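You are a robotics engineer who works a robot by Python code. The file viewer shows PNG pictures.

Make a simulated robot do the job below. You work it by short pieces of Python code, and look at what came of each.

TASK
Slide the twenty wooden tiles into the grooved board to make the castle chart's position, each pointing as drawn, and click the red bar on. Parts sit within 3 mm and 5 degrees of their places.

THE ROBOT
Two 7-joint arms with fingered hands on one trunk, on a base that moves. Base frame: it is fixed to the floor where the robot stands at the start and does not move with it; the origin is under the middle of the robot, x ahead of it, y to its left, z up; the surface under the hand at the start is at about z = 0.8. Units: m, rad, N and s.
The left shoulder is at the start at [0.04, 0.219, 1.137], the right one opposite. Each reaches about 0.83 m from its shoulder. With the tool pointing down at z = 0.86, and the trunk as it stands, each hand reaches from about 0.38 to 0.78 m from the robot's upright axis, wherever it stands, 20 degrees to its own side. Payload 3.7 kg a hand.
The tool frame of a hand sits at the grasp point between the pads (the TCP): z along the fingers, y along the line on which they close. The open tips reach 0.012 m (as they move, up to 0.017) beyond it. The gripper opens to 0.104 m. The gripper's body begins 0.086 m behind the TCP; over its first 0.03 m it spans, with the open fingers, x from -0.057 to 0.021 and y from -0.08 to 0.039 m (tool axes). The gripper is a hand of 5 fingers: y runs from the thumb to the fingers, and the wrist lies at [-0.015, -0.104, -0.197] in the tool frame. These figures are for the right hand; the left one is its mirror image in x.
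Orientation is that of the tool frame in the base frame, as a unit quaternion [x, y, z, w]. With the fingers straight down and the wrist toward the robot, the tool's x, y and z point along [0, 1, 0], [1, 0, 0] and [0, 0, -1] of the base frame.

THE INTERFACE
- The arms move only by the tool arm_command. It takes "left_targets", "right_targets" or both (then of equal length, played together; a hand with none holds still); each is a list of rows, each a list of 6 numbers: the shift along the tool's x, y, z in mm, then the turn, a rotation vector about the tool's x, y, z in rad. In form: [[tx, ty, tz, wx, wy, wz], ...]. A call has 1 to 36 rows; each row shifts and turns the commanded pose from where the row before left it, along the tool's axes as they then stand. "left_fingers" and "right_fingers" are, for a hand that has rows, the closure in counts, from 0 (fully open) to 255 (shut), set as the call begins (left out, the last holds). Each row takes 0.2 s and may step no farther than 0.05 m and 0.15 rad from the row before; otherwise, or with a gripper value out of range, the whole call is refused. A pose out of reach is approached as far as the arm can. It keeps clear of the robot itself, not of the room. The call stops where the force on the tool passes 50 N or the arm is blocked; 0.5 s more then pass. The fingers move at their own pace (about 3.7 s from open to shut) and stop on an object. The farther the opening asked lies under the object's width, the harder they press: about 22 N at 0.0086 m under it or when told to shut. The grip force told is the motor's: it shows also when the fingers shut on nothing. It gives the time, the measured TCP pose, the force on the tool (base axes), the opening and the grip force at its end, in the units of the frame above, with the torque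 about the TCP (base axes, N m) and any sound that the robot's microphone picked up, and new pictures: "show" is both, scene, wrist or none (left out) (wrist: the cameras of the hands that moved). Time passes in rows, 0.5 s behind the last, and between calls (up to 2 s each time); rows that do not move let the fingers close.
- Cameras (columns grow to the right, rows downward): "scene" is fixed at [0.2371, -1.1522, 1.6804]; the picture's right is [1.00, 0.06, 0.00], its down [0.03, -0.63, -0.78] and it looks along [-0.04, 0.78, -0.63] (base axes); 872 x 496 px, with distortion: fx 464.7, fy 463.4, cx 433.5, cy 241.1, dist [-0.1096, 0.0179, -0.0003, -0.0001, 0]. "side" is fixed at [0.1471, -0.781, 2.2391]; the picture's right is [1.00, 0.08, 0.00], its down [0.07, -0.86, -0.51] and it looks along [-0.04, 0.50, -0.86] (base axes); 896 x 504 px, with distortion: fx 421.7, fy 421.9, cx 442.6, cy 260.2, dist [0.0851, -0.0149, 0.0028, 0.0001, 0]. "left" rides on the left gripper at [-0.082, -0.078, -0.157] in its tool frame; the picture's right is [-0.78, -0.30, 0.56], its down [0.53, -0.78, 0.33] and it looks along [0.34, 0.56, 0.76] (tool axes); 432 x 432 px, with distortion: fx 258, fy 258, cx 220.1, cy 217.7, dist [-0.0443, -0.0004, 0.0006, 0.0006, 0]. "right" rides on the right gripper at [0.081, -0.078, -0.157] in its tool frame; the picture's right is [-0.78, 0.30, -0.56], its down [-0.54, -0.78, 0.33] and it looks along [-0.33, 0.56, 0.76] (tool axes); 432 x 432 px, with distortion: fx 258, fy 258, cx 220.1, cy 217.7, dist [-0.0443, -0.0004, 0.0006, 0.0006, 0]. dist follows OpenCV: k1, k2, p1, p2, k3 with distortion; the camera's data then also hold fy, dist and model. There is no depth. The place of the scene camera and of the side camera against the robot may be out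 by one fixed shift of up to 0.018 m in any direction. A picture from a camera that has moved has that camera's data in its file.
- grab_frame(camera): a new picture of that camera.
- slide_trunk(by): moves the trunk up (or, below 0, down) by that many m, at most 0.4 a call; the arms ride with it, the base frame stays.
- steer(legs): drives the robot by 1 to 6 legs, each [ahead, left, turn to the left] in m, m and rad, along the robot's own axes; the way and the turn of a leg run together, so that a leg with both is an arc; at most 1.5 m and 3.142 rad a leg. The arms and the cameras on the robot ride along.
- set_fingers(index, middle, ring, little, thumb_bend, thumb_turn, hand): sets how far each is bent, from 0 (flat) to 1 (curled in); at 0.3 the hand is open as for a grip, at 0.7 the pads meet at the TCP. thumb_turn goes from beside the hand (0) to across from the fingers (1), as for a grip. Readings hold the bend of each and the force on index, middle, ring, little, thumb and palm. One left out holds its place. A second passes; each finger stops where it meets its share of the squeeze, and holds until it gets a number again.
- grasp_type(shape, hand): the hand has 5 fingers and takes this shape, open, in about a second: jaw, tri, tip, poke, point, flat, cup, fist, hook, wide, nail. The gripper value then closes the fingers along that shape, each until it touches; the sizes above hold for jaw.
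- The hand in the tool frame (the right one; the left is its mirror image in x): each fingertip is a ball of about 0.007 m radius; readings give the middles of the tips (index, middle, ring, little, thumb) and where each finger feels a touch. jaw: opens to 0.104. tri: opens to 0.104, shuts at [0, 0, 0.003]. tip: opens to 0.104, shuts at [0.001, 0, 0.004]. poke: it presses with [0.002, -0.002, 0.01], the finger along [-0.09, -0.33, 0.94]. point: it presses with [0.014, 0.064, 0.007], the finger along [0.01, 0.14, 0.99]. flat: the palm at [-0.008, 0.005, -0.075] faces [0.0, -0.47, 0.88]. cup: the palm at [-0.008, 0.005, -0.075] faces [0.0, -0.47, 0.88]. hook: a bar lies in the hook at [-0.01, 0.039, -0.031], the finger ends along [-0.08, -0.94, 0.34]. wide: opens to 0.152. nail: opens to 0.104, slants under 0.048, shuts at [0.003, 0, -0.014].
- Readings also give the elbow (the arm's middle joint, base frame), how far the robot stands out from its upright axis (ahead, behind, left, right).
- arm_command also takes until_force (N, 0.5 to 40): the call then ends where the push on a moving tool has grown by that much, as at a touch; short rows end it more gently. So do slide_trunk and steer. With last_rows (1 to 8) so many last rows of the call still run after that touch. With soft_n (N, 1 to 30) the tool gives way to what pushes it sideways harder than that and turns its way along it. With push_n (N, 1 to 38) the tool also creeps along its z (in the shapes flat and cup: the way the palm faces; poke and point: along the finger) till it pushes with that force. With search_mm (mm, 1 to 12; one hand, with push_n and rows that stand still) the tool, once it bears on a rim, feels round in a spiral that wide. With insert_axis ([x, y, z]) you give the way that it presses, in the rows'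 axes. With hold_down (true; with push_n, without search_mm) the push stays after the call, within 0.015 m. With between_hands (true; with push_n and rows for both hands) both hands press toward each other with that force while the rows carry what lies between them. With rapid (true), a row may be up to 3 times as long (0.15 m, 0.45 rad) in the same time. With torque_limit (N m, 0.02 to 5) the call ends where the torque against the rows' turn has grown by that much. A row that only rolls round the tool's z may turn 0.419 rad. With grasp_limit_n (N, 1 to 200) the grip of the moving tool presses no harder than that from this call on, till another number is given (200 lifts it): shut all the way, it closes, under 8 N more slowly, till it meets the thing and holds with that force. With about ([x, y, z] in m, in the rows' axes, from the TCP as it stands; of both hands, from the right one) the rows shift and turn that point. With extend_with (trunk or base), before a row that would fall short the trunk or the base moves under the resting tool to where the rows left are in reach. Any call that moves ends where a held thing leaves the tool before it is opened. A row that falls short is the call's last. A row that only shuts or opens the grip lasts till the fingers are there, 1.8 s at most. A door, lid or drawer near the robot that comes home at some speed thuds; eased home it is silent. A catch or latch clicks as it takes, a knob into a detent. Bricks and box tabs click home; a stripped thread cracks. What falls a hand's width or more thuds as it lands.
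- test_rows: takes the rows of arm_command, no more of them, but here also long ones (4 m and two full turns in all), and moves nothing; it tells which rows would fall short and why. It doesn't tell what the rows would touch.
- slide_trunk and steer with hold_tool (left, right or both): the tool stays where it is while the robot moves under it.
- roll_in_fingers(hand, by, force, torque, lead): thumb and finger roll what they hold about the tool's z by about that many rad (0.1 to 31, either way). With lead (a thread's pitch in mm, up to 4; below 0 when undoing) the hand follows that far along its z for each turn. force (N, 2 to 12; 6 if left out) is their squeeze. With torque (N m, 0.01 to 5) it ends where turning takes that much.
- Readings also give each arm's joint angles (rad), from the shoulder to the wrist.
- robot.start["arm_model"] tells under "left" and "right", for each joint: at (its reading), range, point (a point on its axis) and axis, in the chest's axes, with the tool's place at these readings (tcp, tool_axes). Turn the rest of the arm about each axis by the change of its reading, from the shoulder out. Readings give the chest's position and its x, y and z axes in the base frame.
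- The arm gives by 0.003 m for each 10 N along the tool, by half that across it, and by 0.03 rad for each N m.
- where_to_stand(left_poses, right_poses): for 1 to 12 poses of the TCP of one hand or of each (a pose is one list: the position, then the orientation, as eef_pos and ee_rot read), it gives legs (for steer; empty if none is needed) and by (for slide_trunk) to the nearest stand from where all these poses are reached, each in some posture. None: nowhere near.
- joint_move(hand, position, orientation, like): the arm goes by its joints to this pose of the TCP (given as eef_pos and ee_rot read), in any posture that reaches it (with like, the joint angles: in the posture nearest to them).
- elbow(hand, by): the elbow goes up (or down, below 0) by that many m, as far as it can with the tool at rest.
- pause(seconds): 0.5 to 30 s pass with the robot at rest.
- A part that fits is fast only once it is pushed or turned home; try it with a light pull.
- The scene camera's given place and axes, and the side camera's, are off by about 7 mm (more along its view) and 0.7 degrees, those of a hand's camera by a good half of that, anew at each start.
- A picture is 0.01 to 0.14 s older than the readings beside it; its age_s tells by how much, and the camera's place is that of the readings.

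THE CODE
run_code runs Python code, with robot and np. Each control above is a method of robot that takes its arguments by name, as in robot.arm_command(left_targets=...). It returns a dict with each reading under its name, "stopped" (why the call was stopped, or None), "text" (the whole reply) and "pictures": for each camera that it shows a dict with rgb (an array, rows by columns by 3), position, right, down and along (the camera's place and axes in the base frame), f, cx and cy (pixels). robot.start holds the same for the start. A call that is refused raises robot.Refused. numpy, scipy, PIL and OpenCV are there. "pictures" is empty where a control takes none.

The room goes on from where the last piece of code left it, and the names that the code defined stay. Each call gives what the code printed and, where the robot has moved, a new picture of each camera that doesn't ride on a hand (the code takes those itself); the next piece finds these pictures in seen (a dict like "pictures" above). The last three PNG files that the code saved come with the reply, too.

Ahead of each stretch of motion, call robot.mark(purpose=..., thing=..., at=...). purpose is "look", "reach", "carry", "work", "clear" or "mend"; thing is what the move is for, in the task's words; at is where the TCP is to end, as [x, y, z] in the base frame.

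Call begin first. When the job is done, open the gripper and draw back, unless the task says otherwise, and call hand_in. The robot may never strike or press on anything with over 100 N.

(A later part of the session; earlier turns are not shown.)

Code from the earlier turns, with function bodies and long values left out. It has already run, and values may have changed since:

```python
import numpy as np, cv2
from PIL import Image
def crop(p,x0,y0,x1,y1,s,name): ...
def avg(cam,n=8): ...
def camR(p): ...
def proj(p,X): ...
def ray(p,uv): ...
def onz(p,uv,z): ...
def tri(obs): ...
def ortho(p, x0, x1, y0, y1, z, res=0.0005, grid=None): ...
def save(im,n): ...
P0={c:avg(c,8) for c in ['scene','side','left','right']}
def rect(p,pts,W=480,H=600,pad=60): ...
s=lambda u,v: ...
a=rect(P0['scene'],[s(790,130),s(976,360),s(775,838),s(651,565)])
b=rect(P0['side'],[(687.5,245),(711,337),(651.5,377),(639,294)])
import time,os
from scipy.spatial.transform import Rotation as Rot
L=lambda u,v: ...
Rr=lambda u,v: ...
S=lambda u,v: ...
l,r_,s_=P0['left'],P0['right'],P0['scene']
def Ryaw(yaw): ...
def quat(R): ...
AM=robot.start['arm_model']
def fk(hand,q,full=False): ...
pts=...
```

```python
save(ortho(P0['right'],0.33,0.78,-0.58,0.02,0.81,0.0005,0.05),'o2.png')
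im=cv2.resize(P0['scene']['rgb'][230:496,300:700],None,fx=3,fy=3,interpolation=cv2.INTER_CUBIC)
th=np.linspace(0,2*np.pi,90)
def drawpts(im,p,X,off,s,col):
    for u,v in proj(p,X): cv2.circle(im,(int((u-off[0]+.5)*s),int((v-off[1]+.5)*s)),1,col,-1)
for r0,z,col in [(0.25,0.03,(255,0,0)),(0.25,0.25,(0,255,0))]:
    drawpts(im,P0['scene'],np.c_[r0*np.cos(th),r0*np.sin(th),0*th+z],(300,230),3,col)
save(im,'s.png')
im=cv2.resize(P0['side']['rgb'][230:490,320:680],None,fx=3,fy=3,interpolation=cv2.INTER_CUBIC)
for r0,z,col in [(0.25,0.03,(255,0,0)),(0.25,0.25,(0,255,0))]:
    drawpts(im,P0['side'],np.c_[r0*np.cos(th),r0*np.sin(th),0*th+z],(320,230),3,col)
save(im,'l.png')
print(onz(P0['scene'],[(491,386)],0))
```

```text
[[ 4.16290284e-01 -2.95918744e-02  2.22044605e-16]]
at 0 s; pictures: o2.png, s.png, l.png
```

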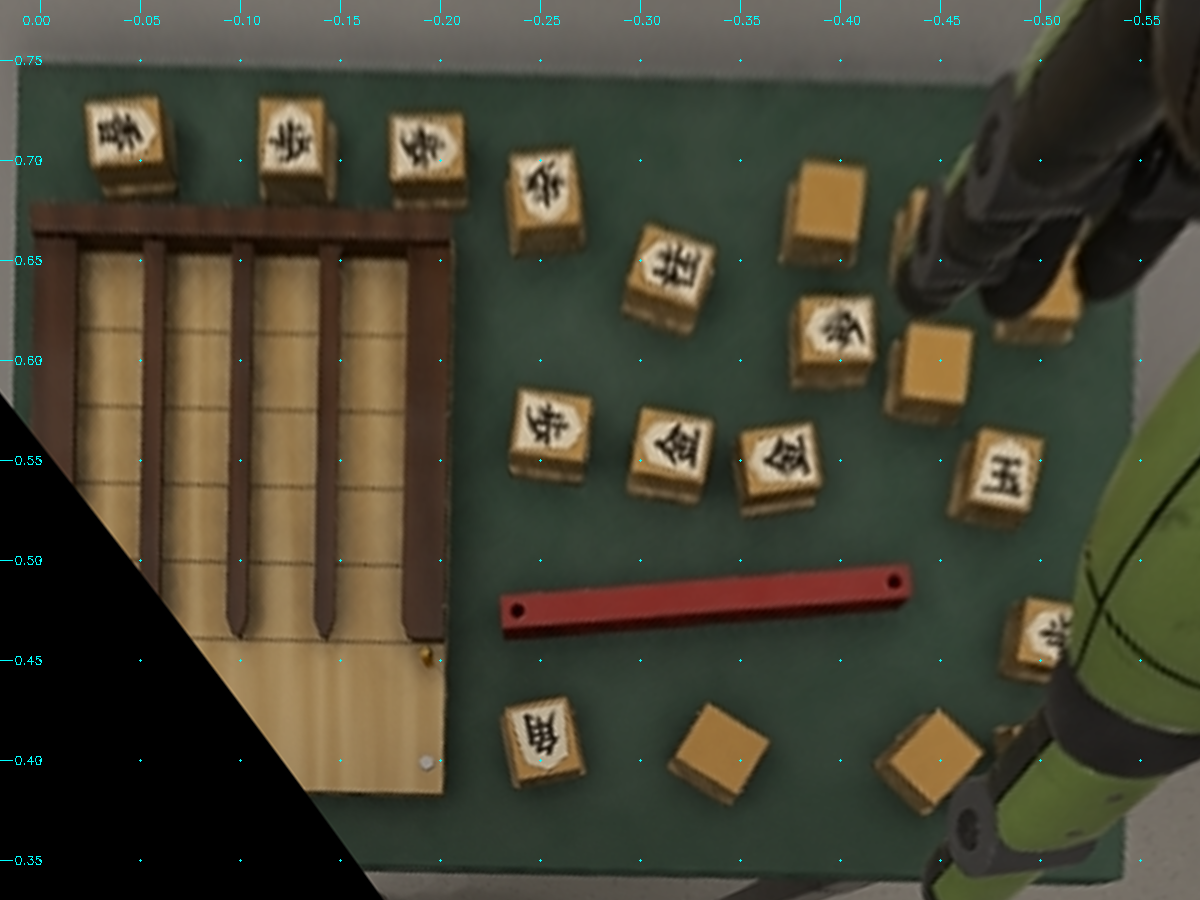

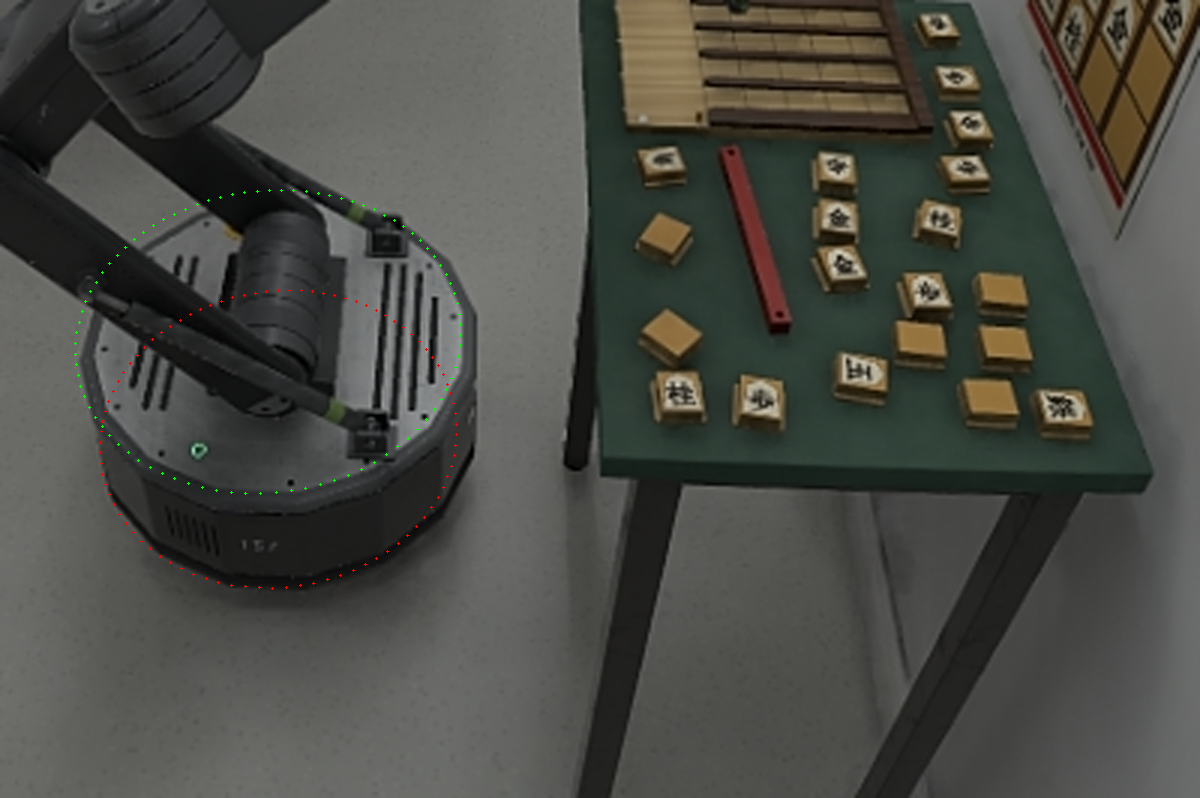

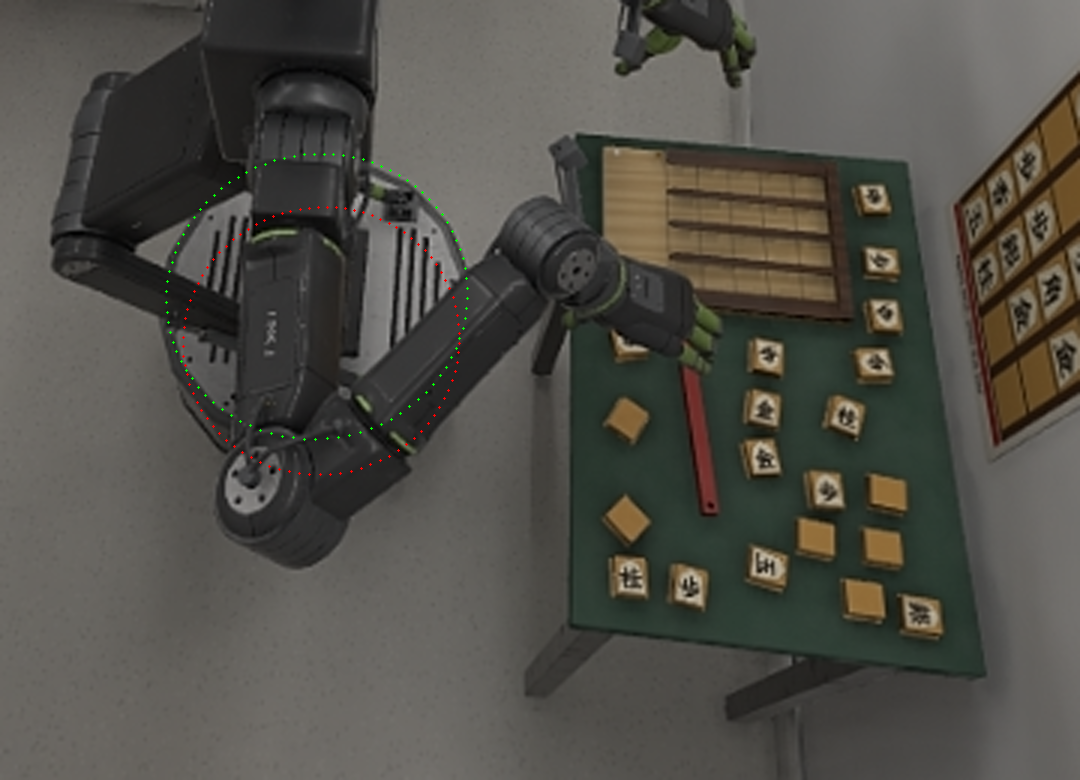

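```python
def zero_model(hand):
    m=AM[hand]; R=np.eye(3); t=np.zeros(3); pts=[]; ax=[]
    for i in range(7):
        a=np.array(m['axis'][i]); a/=np.linalg.norm(a); p=np.array(m['point'][i])
        pts.append(R@p+t); ax.append(R@a)
        Ri=cv2.Rodrigues(a*(-m['at'][i]))[0]
        t=R@(p-Ri@p)+t; R=R@Ri
    return np.array(pts),np.array(ax),R@np.array(m['tcp'])+t,R@np.array(m['tool_axes']).T
np.set_printoptions(precision=4,suppress=True,linewidth=160)
for h in ['right','left']:
    for z in zero_model(h): print(z)
import scipy; print(scipy.__version__)
```

```text
[[ 0.0386 -0.1486  0.0009]
 [ 0.0386 -0.2171  0.001 ]
 [ 0.0388 -0.2173 -0.0942]
 [ 0.0591 -0.2178 -0.3161]
 [ 0.0392 -0.218  -0.4098]
 [ 0.0395 -0.2183 -0.6089]
 [ 0.0396 -0.2184 -0.6639]]
[[ 0.     -1.      0.0018]
 [-1.      0.     -0.0013]
 [ 0.0014 -0.0018 -1.    ]
 [ 0.     -1.      0.0018]
 [ 0.0014 -0.0018 -1.    ]
 [-0.     -1.      0.0018]
 [ 0.0014 -0.0019 -1.    ]]
[ 0.0046 -0.2037 -0.8294]
[[ 0.0001  0.7995 -0.6007]
 [ 1.     -0.0012 -0.0015]
 [-0.0019 -0.6007 -0.7995]]
[[ 0.0386  0.1527  0.0004]
 [ 0.0385  0.2212  0.0003]
 [ 0.0386  0.221  -0.0949]
 [ 0.0589  0.2207 -0.3169]
 [ 0.0391  0.2205 -0.4106]
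 [ 0.0393  0.2201 -0.6097]
 [ 0.0394  0.2201 -0.6647]]
[[ 0.     -1.      0.0018]
 [ 1.      0.      0.0013]
 [-0.0013  0.0018  1.    ]
 [ 0.     -1.      0.0017]
 [-0.0013  0.0017  1.    ]
 [ 0.0002 -1.      0.0017]
 [-0.0014  0.0016  1.    ]]
[ 0.0043  0.2048 -0.8301]
[[-0.0002  0.7995 -0.6007]
 [ 1.     -0.0008 -0.0014]
 [-0.0016 -0.6007 -0.7995]]
1.16.1
at 0 s; pictures: none, as the robot has not moved
```

```python
A0=np.array([[0,0.7987,-0.6018],[1,0,0],[0,-0.6018,-0.7987]])
RNG=np.array(AM['right']['range'])
def ik_all(hand,T,A,base=(0,0,0),zc=1.137,n=72):
    sg=1 if hand=='right' else -1
    Rb=Rot.from_euler('z',base[2]).as_matrix()
    T=Rb.T@(np.array(T)-[base[0],base[1],zc]); A=Rb.T@A
    W=T+A@np.array([-0.015*sg,-0.104,-0.197]); Sx=np.array([0.0395,-0.219*sg,0])
    d=W-Sx; D=np.linalg.norm(d)
    l1=np.hypot(0.3172,0.02); l2=np.hypot(0.2928,0.02); off=np.arctan2(0.02,0.3172)+np.arctan2(0.02,0.2928)
    c=(D*D-l1*l1-l2*l2)/(2*l1*l2)
    if c>1: return None
    q4=np.arccos(c)+off
    e0=np.array([0.02,0,-0.3172]); R4=Rot.from_euler('y',-q4)
    w0=e0+R4.apply([-0.02,0,-0.2928])
    ax=np.cross(w0,d); R0=Rot.from_rotvec(ax/np.linalg.norm(ax)*np.arctan2(np.linalg.norm(ax),w0@d))
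    Rs=Rot.from_rotvec(np.outer(np.linspace(0,2*np.pi,n,endpoint=False),d/D))*R0
    e=Rs.as_euler('YXZ'); e2=np.c_[e[:,0]+np.pi,np.pi-e[:,1],e[:,2]+np.pi]
    Rw=(Rs*R4).inv()*Rot.from_matrix(A@A0.T)
    w=Rw.as_euler('ZYZ'); w2=np.c_[w[:,0]+np.pi,-w[:,1],w[:,2]+np.pi]
    E=(Rs.apply(e0)+Sx)@Rb.T+[base[0],base[1],zc]
    Q=[];EE=[]
    for a in (e,e2):
        for b in (w,w2):
            q=np.c_[-a[:,0],-sg*a[:,1],-sg*a[:,2],np.full(n,q4),-sg*b[:,0],-b[:,1],-sg*b[:,2]]
            Q.append((q+np.pi)%(2*np.pi)-np.pi); EE.append(E)
    Q=np.vstack(Q); EE=np.vstack(EE)
    mg=np.minimum(Q-RNG[:,0],RNG[:,1]-Q).min(1)
    return Q,EE,mg,D
Q,E,mg,D=ik_all('right',robot.start['right_eef_pos'],Ryaw(0))
i=np.argmin(np.abs(Q-robot.start['right_joint angles']).sum(1)); print(Q[i],E[i])
T0={'lance':(0.714,-0.042,-87),'p2':(0.712,-0.126,181),'p3':(0.708,-0.193,-88),'p4':(0.686,-0.252,185),'n5':(0.648,-0.317,77),'p6':(0.568,-0.256,-96),
'g7':(0.558,-0.317,82),'g8':(0.551,-0.371,97),'p9':(0.616,-0.399,91),'king':(0.545,-0.484,-8),'silver':(0.698,-0.515,0),'p12':(0.464,-0.511,85),'n13':(0.404,-0.508,92),
'bishop':(0.411,-0.251,190),'b1':(0.404,-0.340,-35),'b2':(0.400,-0.447,42),'b3':(0.680,-0.396,-4),'b4':(0.667,-0.452,-3),'b5':(0.641,-0.506,-1),'b6':(0.598,-0.449,-5),
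'ap1':(0.41,-0.034,0),'ap2':(0.41,-0.077,0),'ap3':(0.41,-0.12,0),'ap4':(0.41,-0.163,0)}
for base in [(0.08,-0.08,0),(0.08,-0.12,0.35)]:
    print(base); print('       ',' '.join('%9d'%y for y in range(-180,180,30)))
    for n,(x,y,a) in T0.items():
        out=[]
        for yaw in range(-180,180,30):
            s=ik_all('right',[x,y,0.81],Ryaw(yaw),base)
            if s is None: out.append('     -   '); continue
            Q,E,mg,D=s; ok=(Q[:,5]>0.15)&(E[:,2]>0.95)&(Q[:,1]>0.2)
            out.append('%3d/%5.2f'%(D*1000,mg[ok].max() if ok.any() else -9))
        print('%7s'%n,' '.join(out))
```

```text
[ 0.1056  1.6608  0.3875  2.297  -1.6157  1.4042 -2.3712] [ 0.0541 -0.5342  1.1748]
(0.08, -0.08, 0)
             -180      -150      -120       -90       -60       -30         0        30        60        90       120       150
  lance      -         -         -         -         -    592/-9.00 562/-0.62 561/-0.51 592/-0.56      -         -         -   
     p2      -         -         -         -    600/-9.00 553/-0.52 529/ 0.64 537/ 0.38 573/ 0.61      -         -         -   
     p3      -         -         -         -    571/-0.52 528/ 0.66 509/ 0.66 523/ 0.25 564/ 0.68      -         -         -   
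     p4      -         -         -    586/-0.53 534/ 0.57 494/ 0.60 481/ 0.62 501/ 0.19 545/ 0.72 598/ 0.51      -         -   
     n5      -         -    587/-0.45 536/ 0.43 485/ 0.55 450/ 0.56 445/ 0.58 471/ 0.12 519/ 0.75 571/ 0.80      -         -   
     p6 570/ 0.33 557/ 0.23 523/ 0.30 475/ 0.39 423/ 0.42 383/ 0.51 369/ 0.39 388/ 0.62 433/ 0.33 485/ 0.96 531/ 0.72 561/ 0.46
     g7 557/ 0.33 539/ 0.30 501/ 0.33 451/ 0.37 400/ 0.45 365/ 0.45 360/ 0.37 387/ 0.45 435/ 0.54 487/ 0.93 529/ 0.66 554/ 0.43
     g8 553/ 0.33 530/ 0.30 488/ 0.33 437/ 0.36 389/ 0.49 359/ 0.40 362/ 0.42 396/ 0.21 446/ 0.71 497/ 0.89 535/ 0.60 555/ 0.41
     p9      -    594/ 0.23 551/ 0.34 498/ 0.44 451/ 0.57 423/ 0.50 429/ 0.61 464/ 0.15 515/ 0.90 565/ 0.76 604/ 0.36      -   
   king 571/ 0.27 537/ 0.31 490/ 0.35 438/ 0.43 396/ 0.51 381/ 0.41 400/ 0.61 443/ 0.34 496/ 1.03 542/ 0.73 573/ 0.43 583/ 0.29
 silver      -         -         -    589/ 0.60 546/ 0.69 528/ 0.71 543/ 0.08 584/ 0.69      -         -         -         -   
    p12 506/ 0.33 469/ 0.30 420/ 0.33 370/ 0.39 334/ 0.40 328/ 0.30 355/ 0.48 402/ 0.68 453/ 0.91 495/ 0.75 520/ 0.52 524/ 0.36
    n13 453/ 0.34 415/ 0.27 366/ 0.26 317/ 0.30 284/ 0.21 284/ 0.20 315/ 0.32 364/ 0.52 413/ 0.73 452/ 0.80 473/ 0.55 473/ 0.37
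 bishop 421/ 0.52 411/ 0.43 383/ 0.37 341/ 0.36 291/ 0.23 249/ 0.08 230/ 0.01 246/ 0.07 288/ 0.16 337/ 0.41 381/ 0.58 410/ 0.67
     b1 410/ 0.44 390/ 0.41 353/ 0.34 305/ 0.29 258/ 0.11 227/-0.00 229/ 0.01 262/ 0.12 310/ 0.30 357/ 0.49 392/ 0.63 411/ 0.59
     b2 427/ 0.36 394/ 0.31 348/ 0.28 298/ 0.26 260/ 0.12 249/ 0.08 273/ 0.16 318/ 0.33 368/ 0.53 409/ 0.71 435/ 0.63 441/ 0.48
     b3      -         -         -    560/ 0.49 512/ 0.65 484/ 0.58 487/ 0.70 521/ 0.32 571/ 0.82      -         -         -   
     b4      -         -    603/ 0.37 550/ 0.52 504/ 0.65 482/ 0.60 491/ 0.55 529/ 0.45 581/ 0.72      -         -         -   
     b5      -         -    585/ 0.39 532/ 0.54 490/ 0.60 474/ 0.61 490/ 0.38 532/ 0.62 585/ 0.68      -         -         -   
     b6      -    582/ 0.26 536/ 0.35 483/ 0.46 438/ 0.58 417/ 0.49 429/ 0.67 468/ 0.26 520/ 1.01 570/ 0.68 605/ 0.32      -   
    ap1 500/-0.55 514/-9.00 506/-9.00 478/-9.00 434/-9.00 382/-9.00 337/-0.53 316/ 0.29 328/ 0.37 368/ 0.18 420/ 0.75 467/ 0.63
    ap2 478/-0.45 488/-0.55 477/-9.00 446/-9.00 400/-0.80 349/-0.55 307/ 0.29 291/ 0.23 309/ 0.30 352/ 0.14 403/ 0.68 448/ 0.75
    ap3 458/ 0.61 464/-0.45 449/-0.53 415/-0.55 369/-0.52 318/ 0.08 280/ 0.19 270/ 0.15 294/ 0.24 340/ 0.26 390/ 0.62 432/ 0.77
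    ap4 441/ 0.57 443/ 0.47 424/ 0.15 387/-0.03 339/ 0.09 291/ 0.23 257/ 0.11 255/ 0.10 285/ 0.21 333/ 0.39 382/ 0.59 420/ 0.75
(0.08, -0.12, 0.35)
             -180      -150      -120       -90       -60       -30         0        30        60        90       120       150
  lance      -         -         -         -    591/-0.60 540/ 0.61 506/ 0.61 501/ 0.72 528/ 0.21 576/ 0.77      -         -   
     p2      -         -         -    596/-0.51 544/ 0.46 495/ 0.62 468/ 0.57 471/ 0.72 505/ 0.25 556/ 0.95 607/ 0.31      -   
     p3      -         -    609/-0.53 563/ 0.38 510/ 0.48 465/ 0.60 444/ 0.54 455/ 0.62 494/ 0.37 546/ 0.97 596/ 0.54      -   
     p4      -    603/ 0.18 570/ 0.29 522/ 0.37 470/ 0.47 428/ 0.55 413/ 0.47 431/ 0.57 474/ 0.41 526/ 0.98 574/ 0.64 605/ 0.28
     n5 574/ 0.28 557/ 0.28 519/ 0.33 470/ 0.35 419/ 0.45 382/ 0.47 375/ 0.41 401/ 0.44 448/ 0.54 500/ 0.98 543/ 0.65 570/ 0.41
     p6 502/ 0.43 491/ 0.38 461/ 0.33 415/ 0.33 364/ 0.37 321/ 0.35 304/ 0.26 320/ 0.34 363/ 0.19 414/ 0.73 460/ 0.84 491/ 0.60
     g7 487/ 0.40 470/ 0.37 435/ 0.30 387/ 0.30 336/ 0.32 300/ 0.26 292/ 0.22 319/ 0.34 366/ 0.48 416/ 0.74 458/ 0.80 483/ 0.56
     g8 482/ 0.40 460/ 0.34 420/ 0.29 370/ 0.30 322/ 0.35 292/ 0.24 295/ 0.25 329/ 0.38 378/ 0.58 427/ 0.79 465/ 0.71 484/ 0.51
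     p9 548/ 0.30 523/ 0.29 480/ 0.31 429/ 0.35 381/ 0.45 354/ 0.37 359/ 0.43 395/ 0.47 446/ 0.78 495/ 0.90 533/ 0.62 551/ 0.41
   king 500/ 0.30 466/ 0.29 419/ 0.28 368/ 0.34 328/ 0.37 315/ 0.27 337/ 0.41 382/ 0.52 433/ 0.78 477/ 0.92 506/ 0.55 513/ 0.41
 silver      -         -    569/ 0.39 517/ 0.50 475/ 0.60 458/ 0.56 475/ 0.48 517/ 0.60 570/ 0.84      -         -         -   
    p12 438/ 0.54 400/ 0.50 351/ 0.46 303/ 0.28 270/ 0.15 269/ 0.15 301/ 0.27 349/ 0.46 398/ 0.57 436/ 0.70 457/ 0.78 458/ 0.68
    n13 386/ 0.61 347/ 0.45 299/ 0.26 253/ 0.09 226/-0.00 233/ 0.02 270/ 0.15 318/ 0.34 364/ 0.52 397/ 0.56 413/ 0.68 409/ 0.71
 bishop 356/ 0.48 351/ 0.46 329/ 0.38 292/ 0.24 247/ 0.07 204/-0.08 179/-0.17 188/-0.14 224/-0.01 270/ 0.16 312/ 0.31 342/ 0.43
     b1 341/ 0.42 323/ 0.35 290/ 0.23 247/ 0.07 203/-0.08 173/-0.19 174/-0.19 205/-0.08 249/ 0.08 292/ 0.24 325/ 0.36 342/ 0.43
     b2 358/ 0.49 325/ 0.36 281/ 0.19 234/ 0.02 200/-0.10 195/-0.11 223/-0.01 269/ 0.15 315/ 0.32 351/ 0.46 372/ 0.55 374/ 0.56
     b3 609/ 0.12 585/ 0.24 542/ 0.34 490/ 0.42 442/ 0.53 413/ 0.48 417/ 0.55 450/ 0.27 501/ 0.86 552/ 0.80 591/ 0.45      -   
     b4 606/ 0.18 577/ 0.26 531/ 0.34 479/ 0.42 433/ 0.58 411/ 0.46 422/ 0.64 461/ 0.46 512/ 1.02 562/ 0.74 598/ 0.38      -   
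     b5 595/ 0.27 562/ 0.41 513/ 0.34 461/ 0.42 420/ 0.53 405/ 0.49 423/ 0.73 466/ 0.76 519/ 1.06 566/ 0.68 597/ 0.35 607/ 0.15
     b6 540/ 0.30 510/ 0.29 465/ 0.31 413/ 0.33 368/ 0.49 348/ 0.37 361/ 0.49 402/ 0.48 454/ 0.91 501/ 0.86 535/ 0.55 548/ 0.37
    ap1 454/ 0.70 474/ 0.44 473/-0.51 451/-0.55 412/-0.56 363/-0.51 314/ 0.22 283/ 0.20 285/ 0.21 318/ 0.33 367/ 0.48 416/ 0.74
    ap2 427/ 0.69 444/ 0.54 439/ 0.32 416/-0.11 375/-0.20 326/ 0.02 279/ 0.19 253/ 0.09 260/ 0.12 297/ 0.25 346/ 0.44 393/ 0.64
    ap3 404/ 0.68 416/ 0.53 408/ 0.44 381/ 0.36 340/ 0.20 291/ 0.23 247/ 0.07 226/-0.00 240/ 0.05 280/ 0.19 329/ 0.38 373/ 0.55
    ap4 383/ 0.60 391/ 0.54 379/ 0.43 349/ 0.40 306/ 0.29 258/ 0.11 218/-0.03 205/-0.08 227/-0.00 270/ 0.15 318/ 0.33 358/ 0.49
at 0 s; pictures: none, as the robot has not moved
```

```python
picks={'lance':3,'p2':1,'p3':2,'p4':5,'n5':77,'p6':-6,'g7':82,'g8':97,'p9':91,'king':-8,'silver':0,'p12':85,'n13':2,'bishop':-80,'b1':55,'b2':42,'b3':-4,'b4':-3,'b5':-1,'b6':-5}
poses=[(n,T0[n][0],T0[n][1],y) for n,y in picks.items()]+[(n,0.42,T0[n][1],y) for n in ['ap1','ap4'] for y in (0,90)]
def score(base,zc,verbose=False):
    worst=9; Dm=0
    for n,x,y,yaw in poses:
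        s=ik_all('right',[x,y,0.81 if x>0.5 else 0.86],Ryaw(yaw),base,zc,n=36)
        if s is None: return -9,9
        Q,E,mg,D=s; ok=(Q[:,5]<-0.15)&(E[:,2]>0.95)&(Q[:,1]>0.2)
        m=mg[ok].max() if ok.any() else -9
        if verbose: print(n,yaw,round(D,3),round(m,2),Q[ok][np.argmax(mg[ok])],E[ok][np.argmax(mg[ok])])
        worst=min(worst,m); Dm=max(Dm,D)
    return worst,Dm
res=[]
for bx in (0.04,0.06,0.08):
  for by in (0,-0.04,-0.08):
    for th in (0,0.15):
      for zc in (1.137,1.2):
        res.append((bx,by,th,zc)+score((bx,by,th),zc))
print(np.array(res))
score((0.07,-0.04,0),1.137,True)
```

```text
[[ 0.04    0.      0.      1.137  -9.      9.    ]
 [ 0.04    0.      0.      1.2    -9.      9.    ]
 [ 0.04    0.      0.15    1.137  -0.0212  0.6113]
 [ 0.04    0.      0.15    1.2    -9.      9.    ]
 [ 0.04   -0.04    0.      1.137  -9.      9.    ]
 [ 0.04   -0.04    0.      1.2    -9.      9.    ]
 [ 0.04   -0.04    0.15    1.137  -0.0206  0.5932]
 [ 0.04   -0.04    0.15    1.2     0.0308  0.6101]
 [ 0.04   -0.08    0.      1.137  -9.      0.6038]
 [ 0.04   -0.08    0.      1.2    -9.      9.    ]
 [ 0.04   -0.08    0.15    1.137  -0.4702  0.5774]
 [ 0.04   -0.08    0.15    1.2    -0.5687  0.5947]
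 [ 0.06    0.      0.      1.137  -9.      9.    ]
 [ 0.06    0.      0.      1.2    -9.      9.    ]
 [ 0.06    0.      0.15    1.137  -0.0854  0.5943]
 [ 0.06    0.      0.15    1.2     0.0275  0.6112]
 [ 0.06   -0.04    0.      1.137  -0.5168  0.6006]
 [ 0.06   -0.04    0.      1.2    -9.      9.    ]
 [ 0.06   -0.04    0.15    1.137  -0.0513  0.5757]
 [ 0.06   -0.04    0.15    1.2    -0.0169  0.5931]
 [ 0.06   -0.08    0.      1.137  -9.      0.5855]
 [ 0.06   -0.08    0.      1.2    -9.      0.6026]
 [ 0.06   -0.08    0.15    1.137  -0.0654  0.5594]
 [ 0.06   -0.08    0.15    1.2    -0.5261  0.5773]
 [ 0.08    0.      0.      1.137  -0.0411  0.6007]
 [ 0.08    0.      0.      1.2    -9.      9.    ]
 [ 0.08    0.      0.15    1.137  -0.1477  0.5776]
 [ 0.08    0.      0.15    1.2    -0.0267  0.5949]
 [ 0.08   -0.04    0.      1.137  -0.4976  0.5829]
 [ 0.08   -0.04    0.      1.2    -0.5636  0.6001]
 [ 0.08   -0.04    0.15    1.137  -0.1094  0.5584]
 [ 0.08   -0.04    0.15    1.2     0.0065  0.5764]
 [ 0.08   -0.08    0.      1.137  -0.6126  0.5674]
 [ 0.08   -0.08    0.      1.2    -9.      0.585 ]
 [ 0.08   -0.08    0.15    1.137  -0.0463  0.5415]
 [ 0.08   -0.08    0.15    1.2     0.0622  0.56  ]]
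lance 3 0.554 -0.51 [-1.6596  3.0513  1.2328  1.0045  1.0528 -0.8803  1.1813] [ 0.4253 -0.2688  1.1022]
p2 1 0.528 0.74 [ 1.3655  0.3434 -1.6611  1.1861  0.8715 -0.9737  1.0861] [ 0.4081 -0.347   1.073 ]
p3 2 0.514 0.92 [ 1.2917  0.517  -1.5319  1.2759  0.8515 -0.9632  0.9387] [ 0.3843 -0.3984  1.0591]
p4 5 0.492 1.04 [ 1.1717  0.6934 -1.3581  1.4032  0.8493 -0.9635  0.7594] [ 0.3474 -0.4467  1.0412]
n5 77 0.569 0.78 [ 1.2203  0.7    -1.3108  0.8786  1.9814 -1.2222 -1.3452] [ 0.3508 -0.4486  1.0542]
p6 -6 0.377 0.57 [ 1.4439  0.9029 -1.8557  1.9471  0.6626 -1.0894  1.4756] [ 0.3186 -0.4962  1.1047]
g7 82 0.495 0.82 [ 1.0291  0.9678 -1.1652  1.3867  1.8897 -1.1846 -1.2113] [ 0.2807 -0.5098  1.0432]
g8 97 0.531 0.69 [ 1.2895  0.9707 -1.5519  1.1657  2.176  -1.3177 -1.6665] [ 0.2975 -0.5095  1.0831]
p9 91 0.592 0.56 [ 1.3539  0.7303 -1.6511  0.639   2.3045 -1.4278 -1.8201] [ 0.3529 -0.4557  1.0817]
king -8 0.421 0.76 [ 0.9095  1.3911 -1.2428  1.757   0.9454 -0.7455  0.7636] [ 0.1729 -0.5677  1.0958]
silver 0 0.57 0.83 [ 0.8304  0.5462  0.0009  0.8698  0.5911 -1.1582 -0.3751] [ 0.3231 -0.4238  0.9689]
p12 85 0.513 0.58 [ 1.2398  1.3783 -1.4296  1.2794  2.2173 -1.4253 -1.7007] [ 0.1862 -0.5666  1.1136]
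n13 2 0.338 0.41 [-0.6175  0.9239  0.7739  2.1018  1.1319 -1.2129  0.0079] [ 0.0169 -0.5205  0.982 ]
bishop -80 0.3 -0.02 [ 1.6125  0.636  -1.9279  2.2484  1.3117 -1.9339  3.0256] [ 0.3759 -0.4323  1.1411]
b1 55 0.313 0.31 [-0.8155  1.4681  0.5588  2.2     1.6687 -0.8181 -0.5231] [ 0.1051 -0.5756  1.1096]
b2 42 0.358 0.49 [-0.63    1.0911  0.6784  2.022   1.5966 -1.1966 -0.6481] [ 0.0424 -0.5462  1.0185]
b3 -4 0.505 1.11 [ 1.2258  0.924  -1.4532  1.3313  1.0144 -0.8185  0.6706] [ 0.3051 -0.5002  1.0692]
b4 -3 0.513 1.19 [ 1.0741  0.9985 -1.2197  1.2832  1.0884 -0.8194  0.4215] [ 0.2777 -0.5155  1.0537]
b5 -1 0.517 1.22 [ 1.0687  1.1147 -1.252   1.2588  1.2794 -0.7387  0.2087] [ 0.2499 -0.5354  1.067 ]
b6 -5 0.45 0.89 [ 1.1146  1.2175 -1.4033  1.6201  0.9779 -0.7793  0.719 ] [ 0.2261 -0.5498  1.0835]
ap1 0 0.305 0.28 [ 1.6053  0.2169 -1.9073  2.2301  0.8223 -1.6082  2.1043] [ 0.4234 -0.3088  1.1412]
ap1 90 0.356 0.48 [ 1.7582  0.5169 -2.0692  2.0303  1.657  -0.4962 -0.1758] [ 0.3907 -0.4005  1.1806]
ap4 0 0.236 0.03 [ 2.0639  0.4269 -2.4713  2.4846  0.6592 -1.1731  2.323 ] [ 0.3758 -0.379   1.2623]
ap4 90 0.335 0.4 [ 1.6057  0.9926 -1.9018  2.1141  1.8115 -0.741  -0.6433] [ 0.2988 -0.5143  1.1371]
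at 0 s; pictures: none, as the robot has not moved
```

```python
ST=dict(robot.start)
def upd(r,show=True,hand='right'):
    for k,v in r.items():
        if k!='pictures': ST[k]=v
    if show:
        R=Rot.from_quat(ST[hand+'_ee_rot']).as_matrix()
        print('t=%.1f'%ST['time_s'],'stop:',r.get('stopped'),'pos',ST[hand+'_eef_pos'],'yaw %.1f'%yawof(R),'tilt',np.round(np.degrees(R[:2,2]),1),'F',ST[hand+'_contact_force'],'w',ST[hand+'_width'],'grip',ST[hand+'_grasp_force'],'ff',ST[hand+'_finger forces'])
        extra={k:v for k,v in r.items() if k not in robot.start}
        if extra: print('   ',extra)
    return r
def yawof(R): return np.degrees(np.arctan2(R[1,1],R[0,1]))
def pose(hand='right'): return np.array(ST[hand+'_eef_pos']),Rot.from_quat(ST[hand+'_ee_rot']).as_matrix()
def plan(wps,hand='right',step=0.04,astep=0.135,rad=0.03,start=None,minrows=2):
    # wps: list of (pos,yaw); rounded corners, eased ends
    p0,R0=start if start is not None else pose(hand)
    y0=yawof(R0); 
    if y0<-120: y0+=360
    K=step/np.degrees(astep)
    V=[np.r_[p0,y0*K]]+[np.r_[p,y*K] for p,y in wps]
    V=[V[0]]+[V[i] for i in range(1,len(V)) if np.linalg.norm(V[i]-V[i-1])>1e-6]
    if len(V)==1: V=V+[V[0]+1e-7]
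    pts=[V[0]]
    for i in range(1,len(V)-1):
        a,b,c=V[i-1],V[i],V[i+1]; la=np.linalg.norm(b-a); lc=np.linalg.norm(c-b)
        s=b+(a-b)/la*min(rad,la/2); e=b+(c-b)/lc*min(rad,lc/2)
        for t in np.linspace(0,1,12): pts.append((1-t)**2*s+2*t*(1-t)*b+t*t*e)
    pts.append(V[-1]); pts=np.array(pts); d=np.diff(pts,axis=0)
    s=np.r_[0,np.cumsum(np.maximum(np.linalg.norm(d[:,:3],axis=1),np.abs(d[:,3]))+1e-12)]
    n=minrows
    while True:
        k=np.arange(n); w=np.minimum(1,np.minimum((k+1)/3,(n-k)/3.5))
        if s[-1]/w.sum()<=step: break
        n+=1
    ss=np.cumsum(w)/w.sum()*s[-1]
    Wp=np.array([np.interp(ss,s,pts[:,j]) for j in range(4)]).T
    rows=[]; p,R=p0,R0
    for v in Wp:
        Rn=Ryaw(v[3]/K)
        rows.append([float(x) for x in np.r_[R.T@(v[:3]-p)*1000,Rot.from_matrix(R.T@Rn).as_rotvec()]]); p,R=v[:3],Rn
    return rows
def go(wps,hand='right',fingers=None,step=0.04,rad=0.03,minrows=2,extra=0,start=None,**kw):
    rows=plan(wps,hand,step=step,rad=rad,minrows=minrows,start=start)+[[0.]*6]*extra
    a={hand+'_targets':rows}
    if fingers is not None: a[hand+'_fingers']=int(fingers)
    return upd(robot.arm_command(**a,**kw),hand=hand)
def test(wps,hand='right',**k):
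    rows=plan(wps,hand,**k); print(len(rows),'rows:',robot.test_rows(**{hand+'_targets':rows})['text'])
VIEWS=[]
def snap(cam='right',n=6,tag=''):
    p=avg(cam,n)
    if cam in('left','right'): p['tcp'],p['R']=pose(cam); p['tips']=np.array(ST[cam+'_fingertips'])
    p['cam']=cam; p['tag']=tag; VIEWS.append(p); return p
for c in P0:
    P0[c]['cam']=c; P0[c]['tag']='start'
    if c in('left','right'): P0[c]['tcp'],P0[c]['R']=pose(c); P0[c]['tips']=np.array(ST[c+'_fingertips'])
    VIEWS.append(P0[c])
print({k:v for k,v in robot.grab_frame(camera='right').items() if k!='pictures'})
test([([0.42,0.20,1.046],-60)],'left')
```

```text
{'stopped': None, 'text': 'taken', 'taken': ''}
11 rows: every row is in reach
left fingertips at the last pose, as now bent (base frame): [[0.443, 0.148, 1.044], [0.459, 0.155, 1.043], [0.474, 0.163, 1.047], [0.485, 0.173, 1.066], [0.39, 0.252, 1.045]]
at 0 s; pictures: scene, side
```

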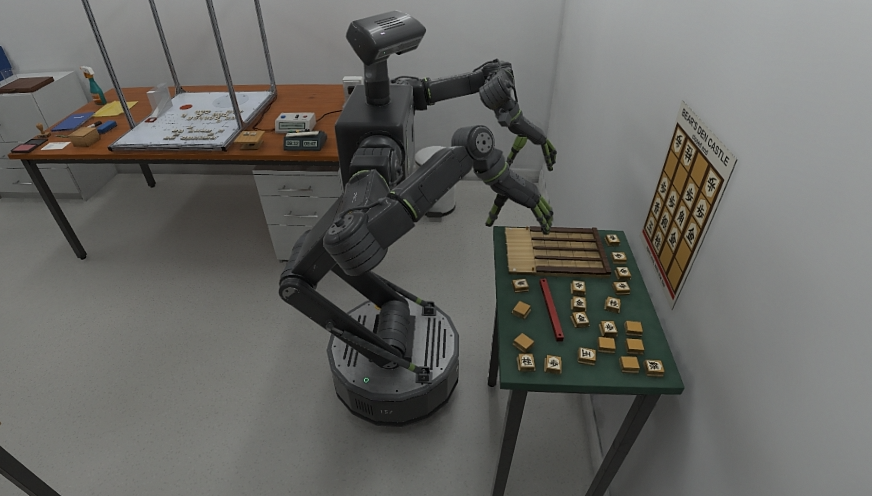

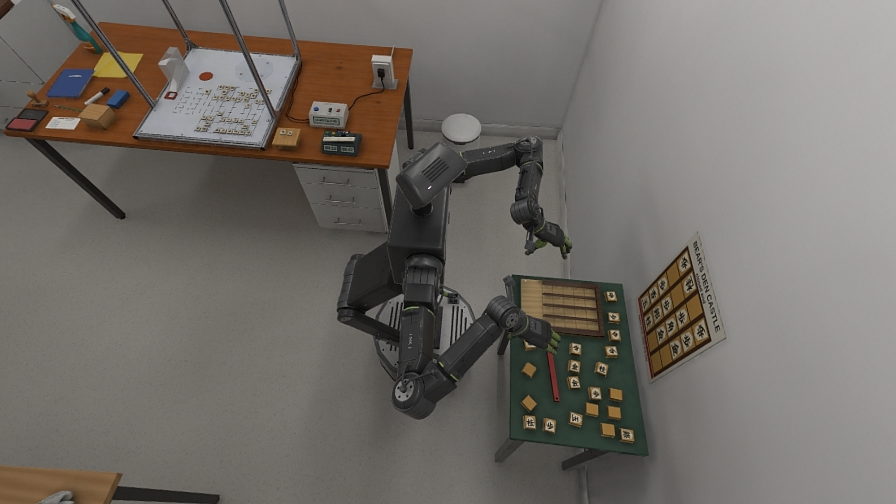

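```python
robot.mark(purpose='clear',thing='grooved board',at=[0.42,0.19,1.046])
go([([0.42,0.19,1.046],-60)],'left')
robot.mark(purpose='reach',thing='wooden tile (pawn)',at=[0.466,-0.331,1.071])
r=upd(robot.steer(legs=[[0.035,-0.081,0.2]])); print(r['text'])
a=snap('right',tag='steer'); b=snap('left',tag='steer')
crop(a,0,0,432,432,2,'r.png'); crop(b,0,0,432,432,2,'l.png')
```

```text
t=3.3 stop: None pos [0.4194, 0.191, 1.0458] yaw -59.9 tilt [0.3 0.3] F [-0.6, -0.1, 0.1] w 0.1037 grip 0.0 ff [0.1, 0.0, 0.0, 0.0, 0.1, 0.1]
    {"left joints allow a turn about the tool's z of": [2.793, -3.316]}
t=5.0 stop: None pos [0.4648, -0.3298, 1.0715] yaw 11.4 tilt [-0.2  0.1] F [0.1, -0.2, -0.3] w 0.1038 grip 0.1 ff [0.1, 0.0, 0.1, 0.1, 0.1, 0.0]
time_s: 5.0
left_eef_pos: [0.4173, 0.1928, 1.0467]
left_ee_rot: [0.935, 0.355, 0.0, 0.0]
left_contact_force: [0.2, -0.4, -0.2]
left_wrist_torque: [0.0, 0.02, 0.01]
left_width: 0.1037
left_grasp_force: 0.1
left_shape: jaw
left_bend: [0.3, 0.3, 0.3, 0.3, 0.3, 0.97]
left_finger forces: [0.0, 0.0, 0.0, 0.0, 0.0, 0.0]
left_fingertips: [[-0.006, 0.0582, 0.0032], [0.0102, 0.0587, 0.0043], [0.028, 0.0601, -0.0008], [0.043, 0.0564, -0.0187], [0.0002, -0.059, 0.0022]]
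left_joint angles: [1.494, 1.098, -1.1, 2.005, 1.787, -1.309, -0.115]
left_elbow: [0.1429, 0.4462, 1.1338]
right_eef_pos: [0.4648, -0.3298, 1.0715]
right_ee_rot: [0.634, 0.774, 0.0, -0.002]
right_contact_force: [0.1, -0.2, -0.3]
right_wrist_torque: [0.02, 0.02, 0.04]
right_width: 0.1038
right_grasp_force: 0.1
right_shape: jaw
right_bend: [0.3, 0.3, 0.3, 0.3, 0.3, 0.97]
right_finger forces: [0.1, 0.0, 0.1, 0.1, 0.1, 0.0]
right_fingertips: [[0.0051, 0.0574, 0.0029], [-0.0108, 0.0592, 0.0038], [-0.0287, 0.0591, 0.0003], [-0.0431, 0.0577, -0.0195], [-0.0011, -0.0592, 0.0013]]
right_joint angles: [0.021, 1.642, 0.496, 2.304, -1.614, 1.436, -2.365]
right_elbow: [0.2037, -0.5916, 1.169]
trunk travel left (down, up): [-0.374, 0.098]
robot x, y, heading: [0.0431, -0.077, 0.199]
stands out: [0.495, 0.361, 0.567, 0.605]
chest position: [0.0438, -0.0767, 1.1355]
chest axes: [[0.9802, 0.1979, -0.0009], [-0.1979, 0.9802, 0.0007], [0.001, -0.0005, 1.0]]
at 5 s; pictures: scene, side, r.png, l.png
```

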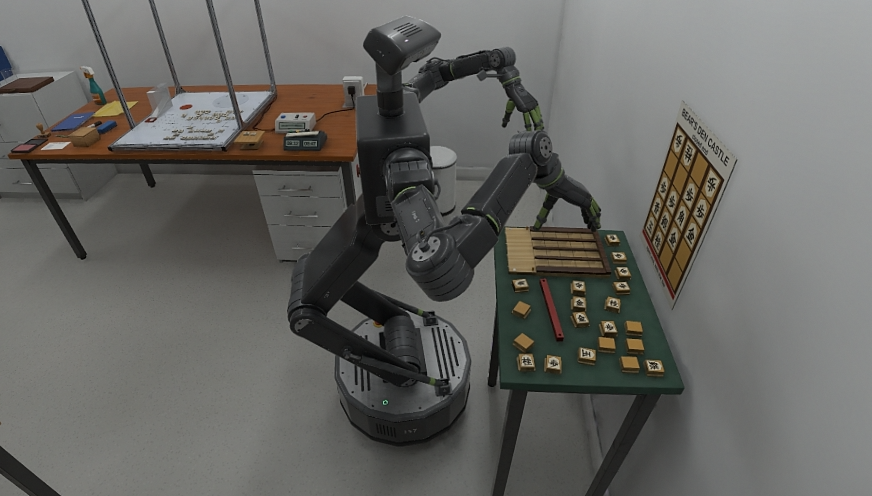

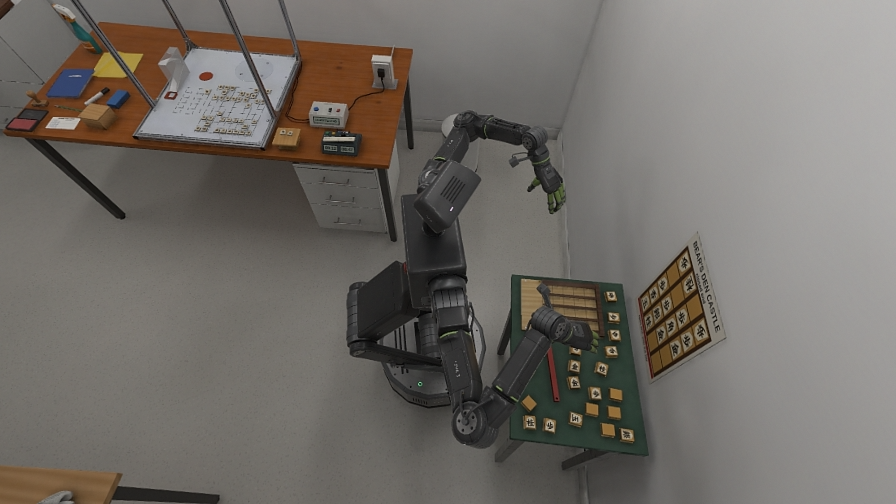

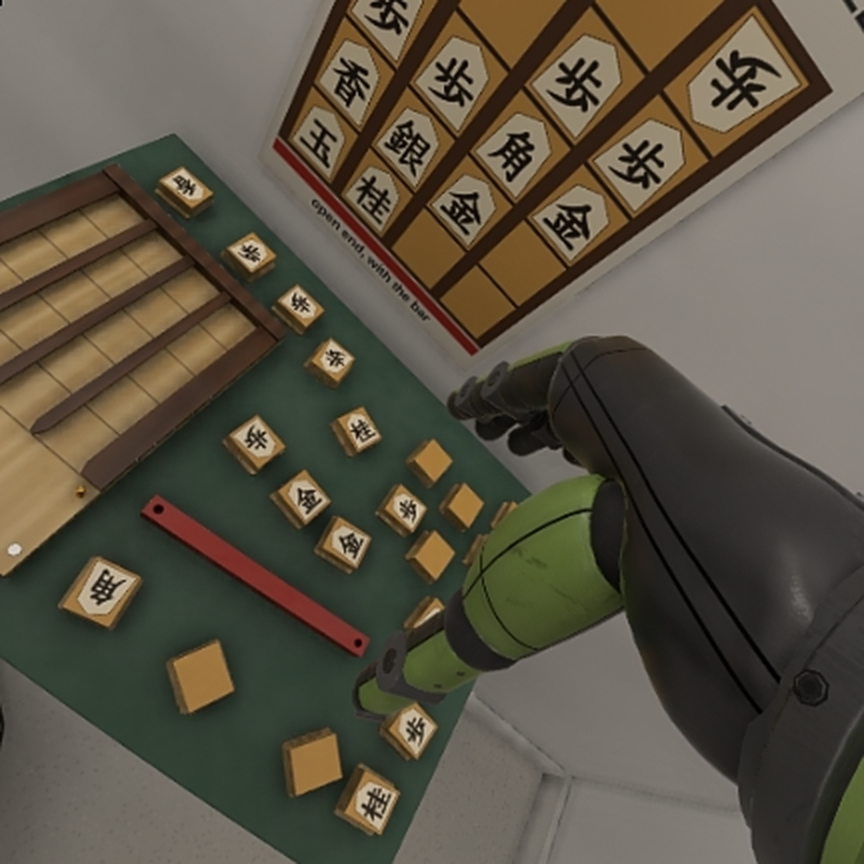

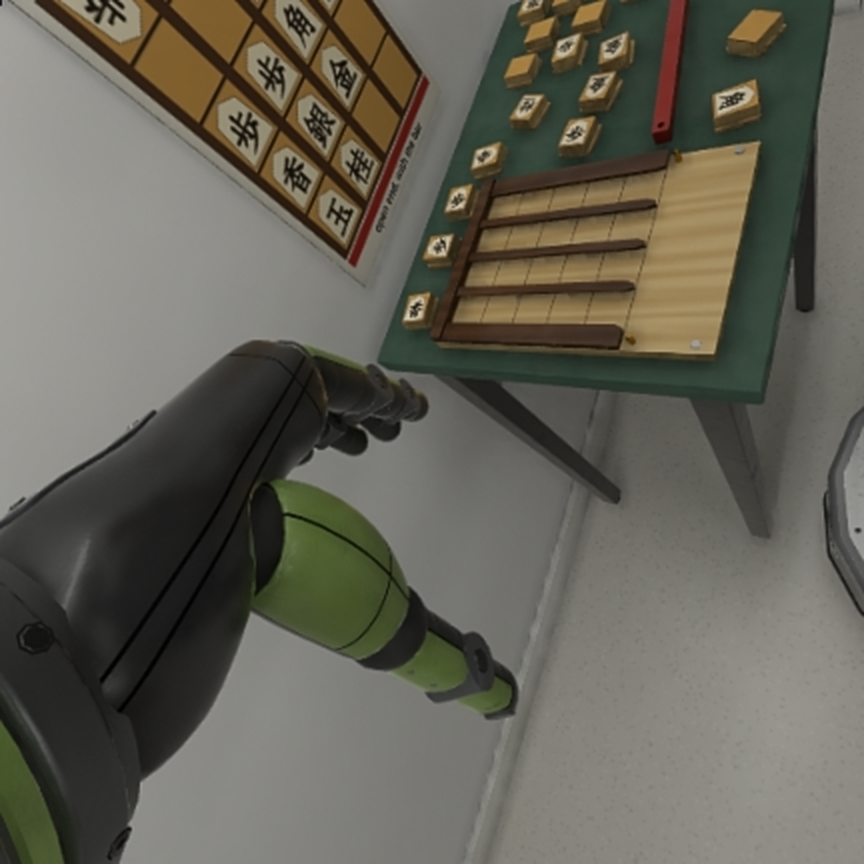

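```python
BASE=(0.0435,-0.077,0.199)
r=upd(robot.grasp_type(shape='tip',hand='right')); print(r['right_fingertips'],r['right_bend'])
tgt=[0.58,-0.27,0.96]
Q,E,mg,D=ik_all('right',tgt,Ryaw(5),BASE)
q0=np.array(ST['right_joint angles'])
ok=(Q[:,5]<-0.15)&(mg>0.2)&(E[:,2]>1.0)
print(np.c_[Q[ok],E[ok],mg[ok]])
Rb=Rot.from_euler('z',BASE[2]).as_matrix()
i=np.argmin(np.abs(Q[ok][:,:3]-q0[:3]).sum(1)); q1=Q[ok][i]; print(q1)
for t in np.linspace(0,1,11):
    T,A=fk('right',q0+(q1-q0)*t); print(Rb@T+[BASE[0],BASE[1],1.137])
a=snap('right',tag='tipopen'); crop(a,0,0,432,432,2,'r.png')
```

```text
t=6.0 stop: None pos [0.4644, -0.3293, 1.0718] yaw 11.4 tilt [-0.2 -0. ] F [-0.2, 0.5, 0.1] w 0.098 grip 0.0 ff [0.0, 0.0, 0.0, 0.0, 0.0, 0.0]
[[-0.0003, 0.0581, 0.0018], [-0.0094, -0.0038, -0.0451], [-0.0248, -0.0076, -0.0511], [-0.036, -0.0101, -0.0544], [-0.0011, -0.0592, 0.0013]] [0.31, 0.92, 0.93, 0.92, 0.33, 0.97]
[[ 2.252   1.0813 -2.3357  2.0442  1.1635 -0.984   1.192   0.3113 -0.5251  1.2282  0.23  ]
 [ 2.1287  1.1267 -2.1756  2.0442  1.1417 -1.0544  1.1553  0.3123 -0.5312  1.2074  0.39  ]
 [ 1.9776  1.1618 -1.9881  2.0442  1.1178 -1.1241  1.1182  0.3134 -0.5355  1.1861  0.4691]
 [ 1.8014  1.1838 -1.7758  2.0442  1.0919 -1.1929  1.0804  0.3146 -0.5379  1.1645  0.4691]
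 [ 1.6106  1.1904 -1.549   2.0442  1.0639 -1.2607  1.0417  0.3158 -0.5384  1.1429  0.4691]
 [ 1.4214  1.1808 -1.3237  2.0442  1.0337 -1.3275  1.0018  0.3171 -0.537   1.1212  0.4691]
 [ 1.2495  1.156  -1.1156  2.0442  1.0013 -1.393   0.9604  0.3184 -0.5337  1.0998  0.4691]
 [ 1.1037  1.1187 -0.9333  2.0442  0.9665 -1.4571  0.9174  0.3197 -0.5286  1.0787  0.4691]
 [ 0.9855  1.0717 -0.7784  2.0442  0.9292 -1.5197  0.8723  0.3211 -0.5217  1.0582  0.4691]
 [ 0.8922  1.0175 -0.6478  2.0442  0.8891 -1.5805  0.825   0.3225 -0.513   1.0383  0.4267]
 [ 0.8195  0.958  -0.5372  2.0442  0.8461 -1.6392  0.7751  0.3238 -0.5026  1.0193  0.3679]
 [ 0.7634  0.8948 -0.4425  2.0442  0.7999 -1.6957  0.7225  0.3252 -0.4905  1.0013  0.3114]
 [-0.6113  2.3     0.375   2.0442  1.2271 -0.6971  1.343   0.3082 -0.4833  1.3039  0.2656]
 [-0.6566  2.2345  0.4595  2.0442  1.2154 -0.7695  1.3036  0.3089 -0.4962  1.2864  0.3311]
 [-0.7156  2.1719  0.557   2.0442  1.2006 -0.8415  1.2657  0.3096 -0.5075  1.2678  0.3937]
 [-0.7918  2.1133  0.671   2.0442  1.1832 -0.913   1.2286  0.3104 -0.5172  1.2484  0.3601]
 [-0.8896  2.0603  0.8059  2.0442  1.1635 -0.984   1.192   0.3113 -0.5251  1.2282  0.2623]]
[-0.6566  2.2345  0.4595  2.0442  1.2154 -0.7695  1.3036]
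[ 0.4619 -0.328   1.0745]
[ 0.439  -0.2523  1.0798]
[ 0.427  -0.1907  1.1107]
[ 0.4391 -0.1504  1.1529]
[ 0.4767 -0.134   1.1869]
[ 0.5293 -0.1395  1.1967]
[ 0.5802 -0.1606  1.1766]
[ 0.6146 -0.1896  1.1316]
[ 0.6251 -0.2197  1.0733]
[ 0.6119 -0.2464  1.0137]
[ 0.5794 -0.2684  0.9615]
at 8 s; pictures: scene, side, r.png
```

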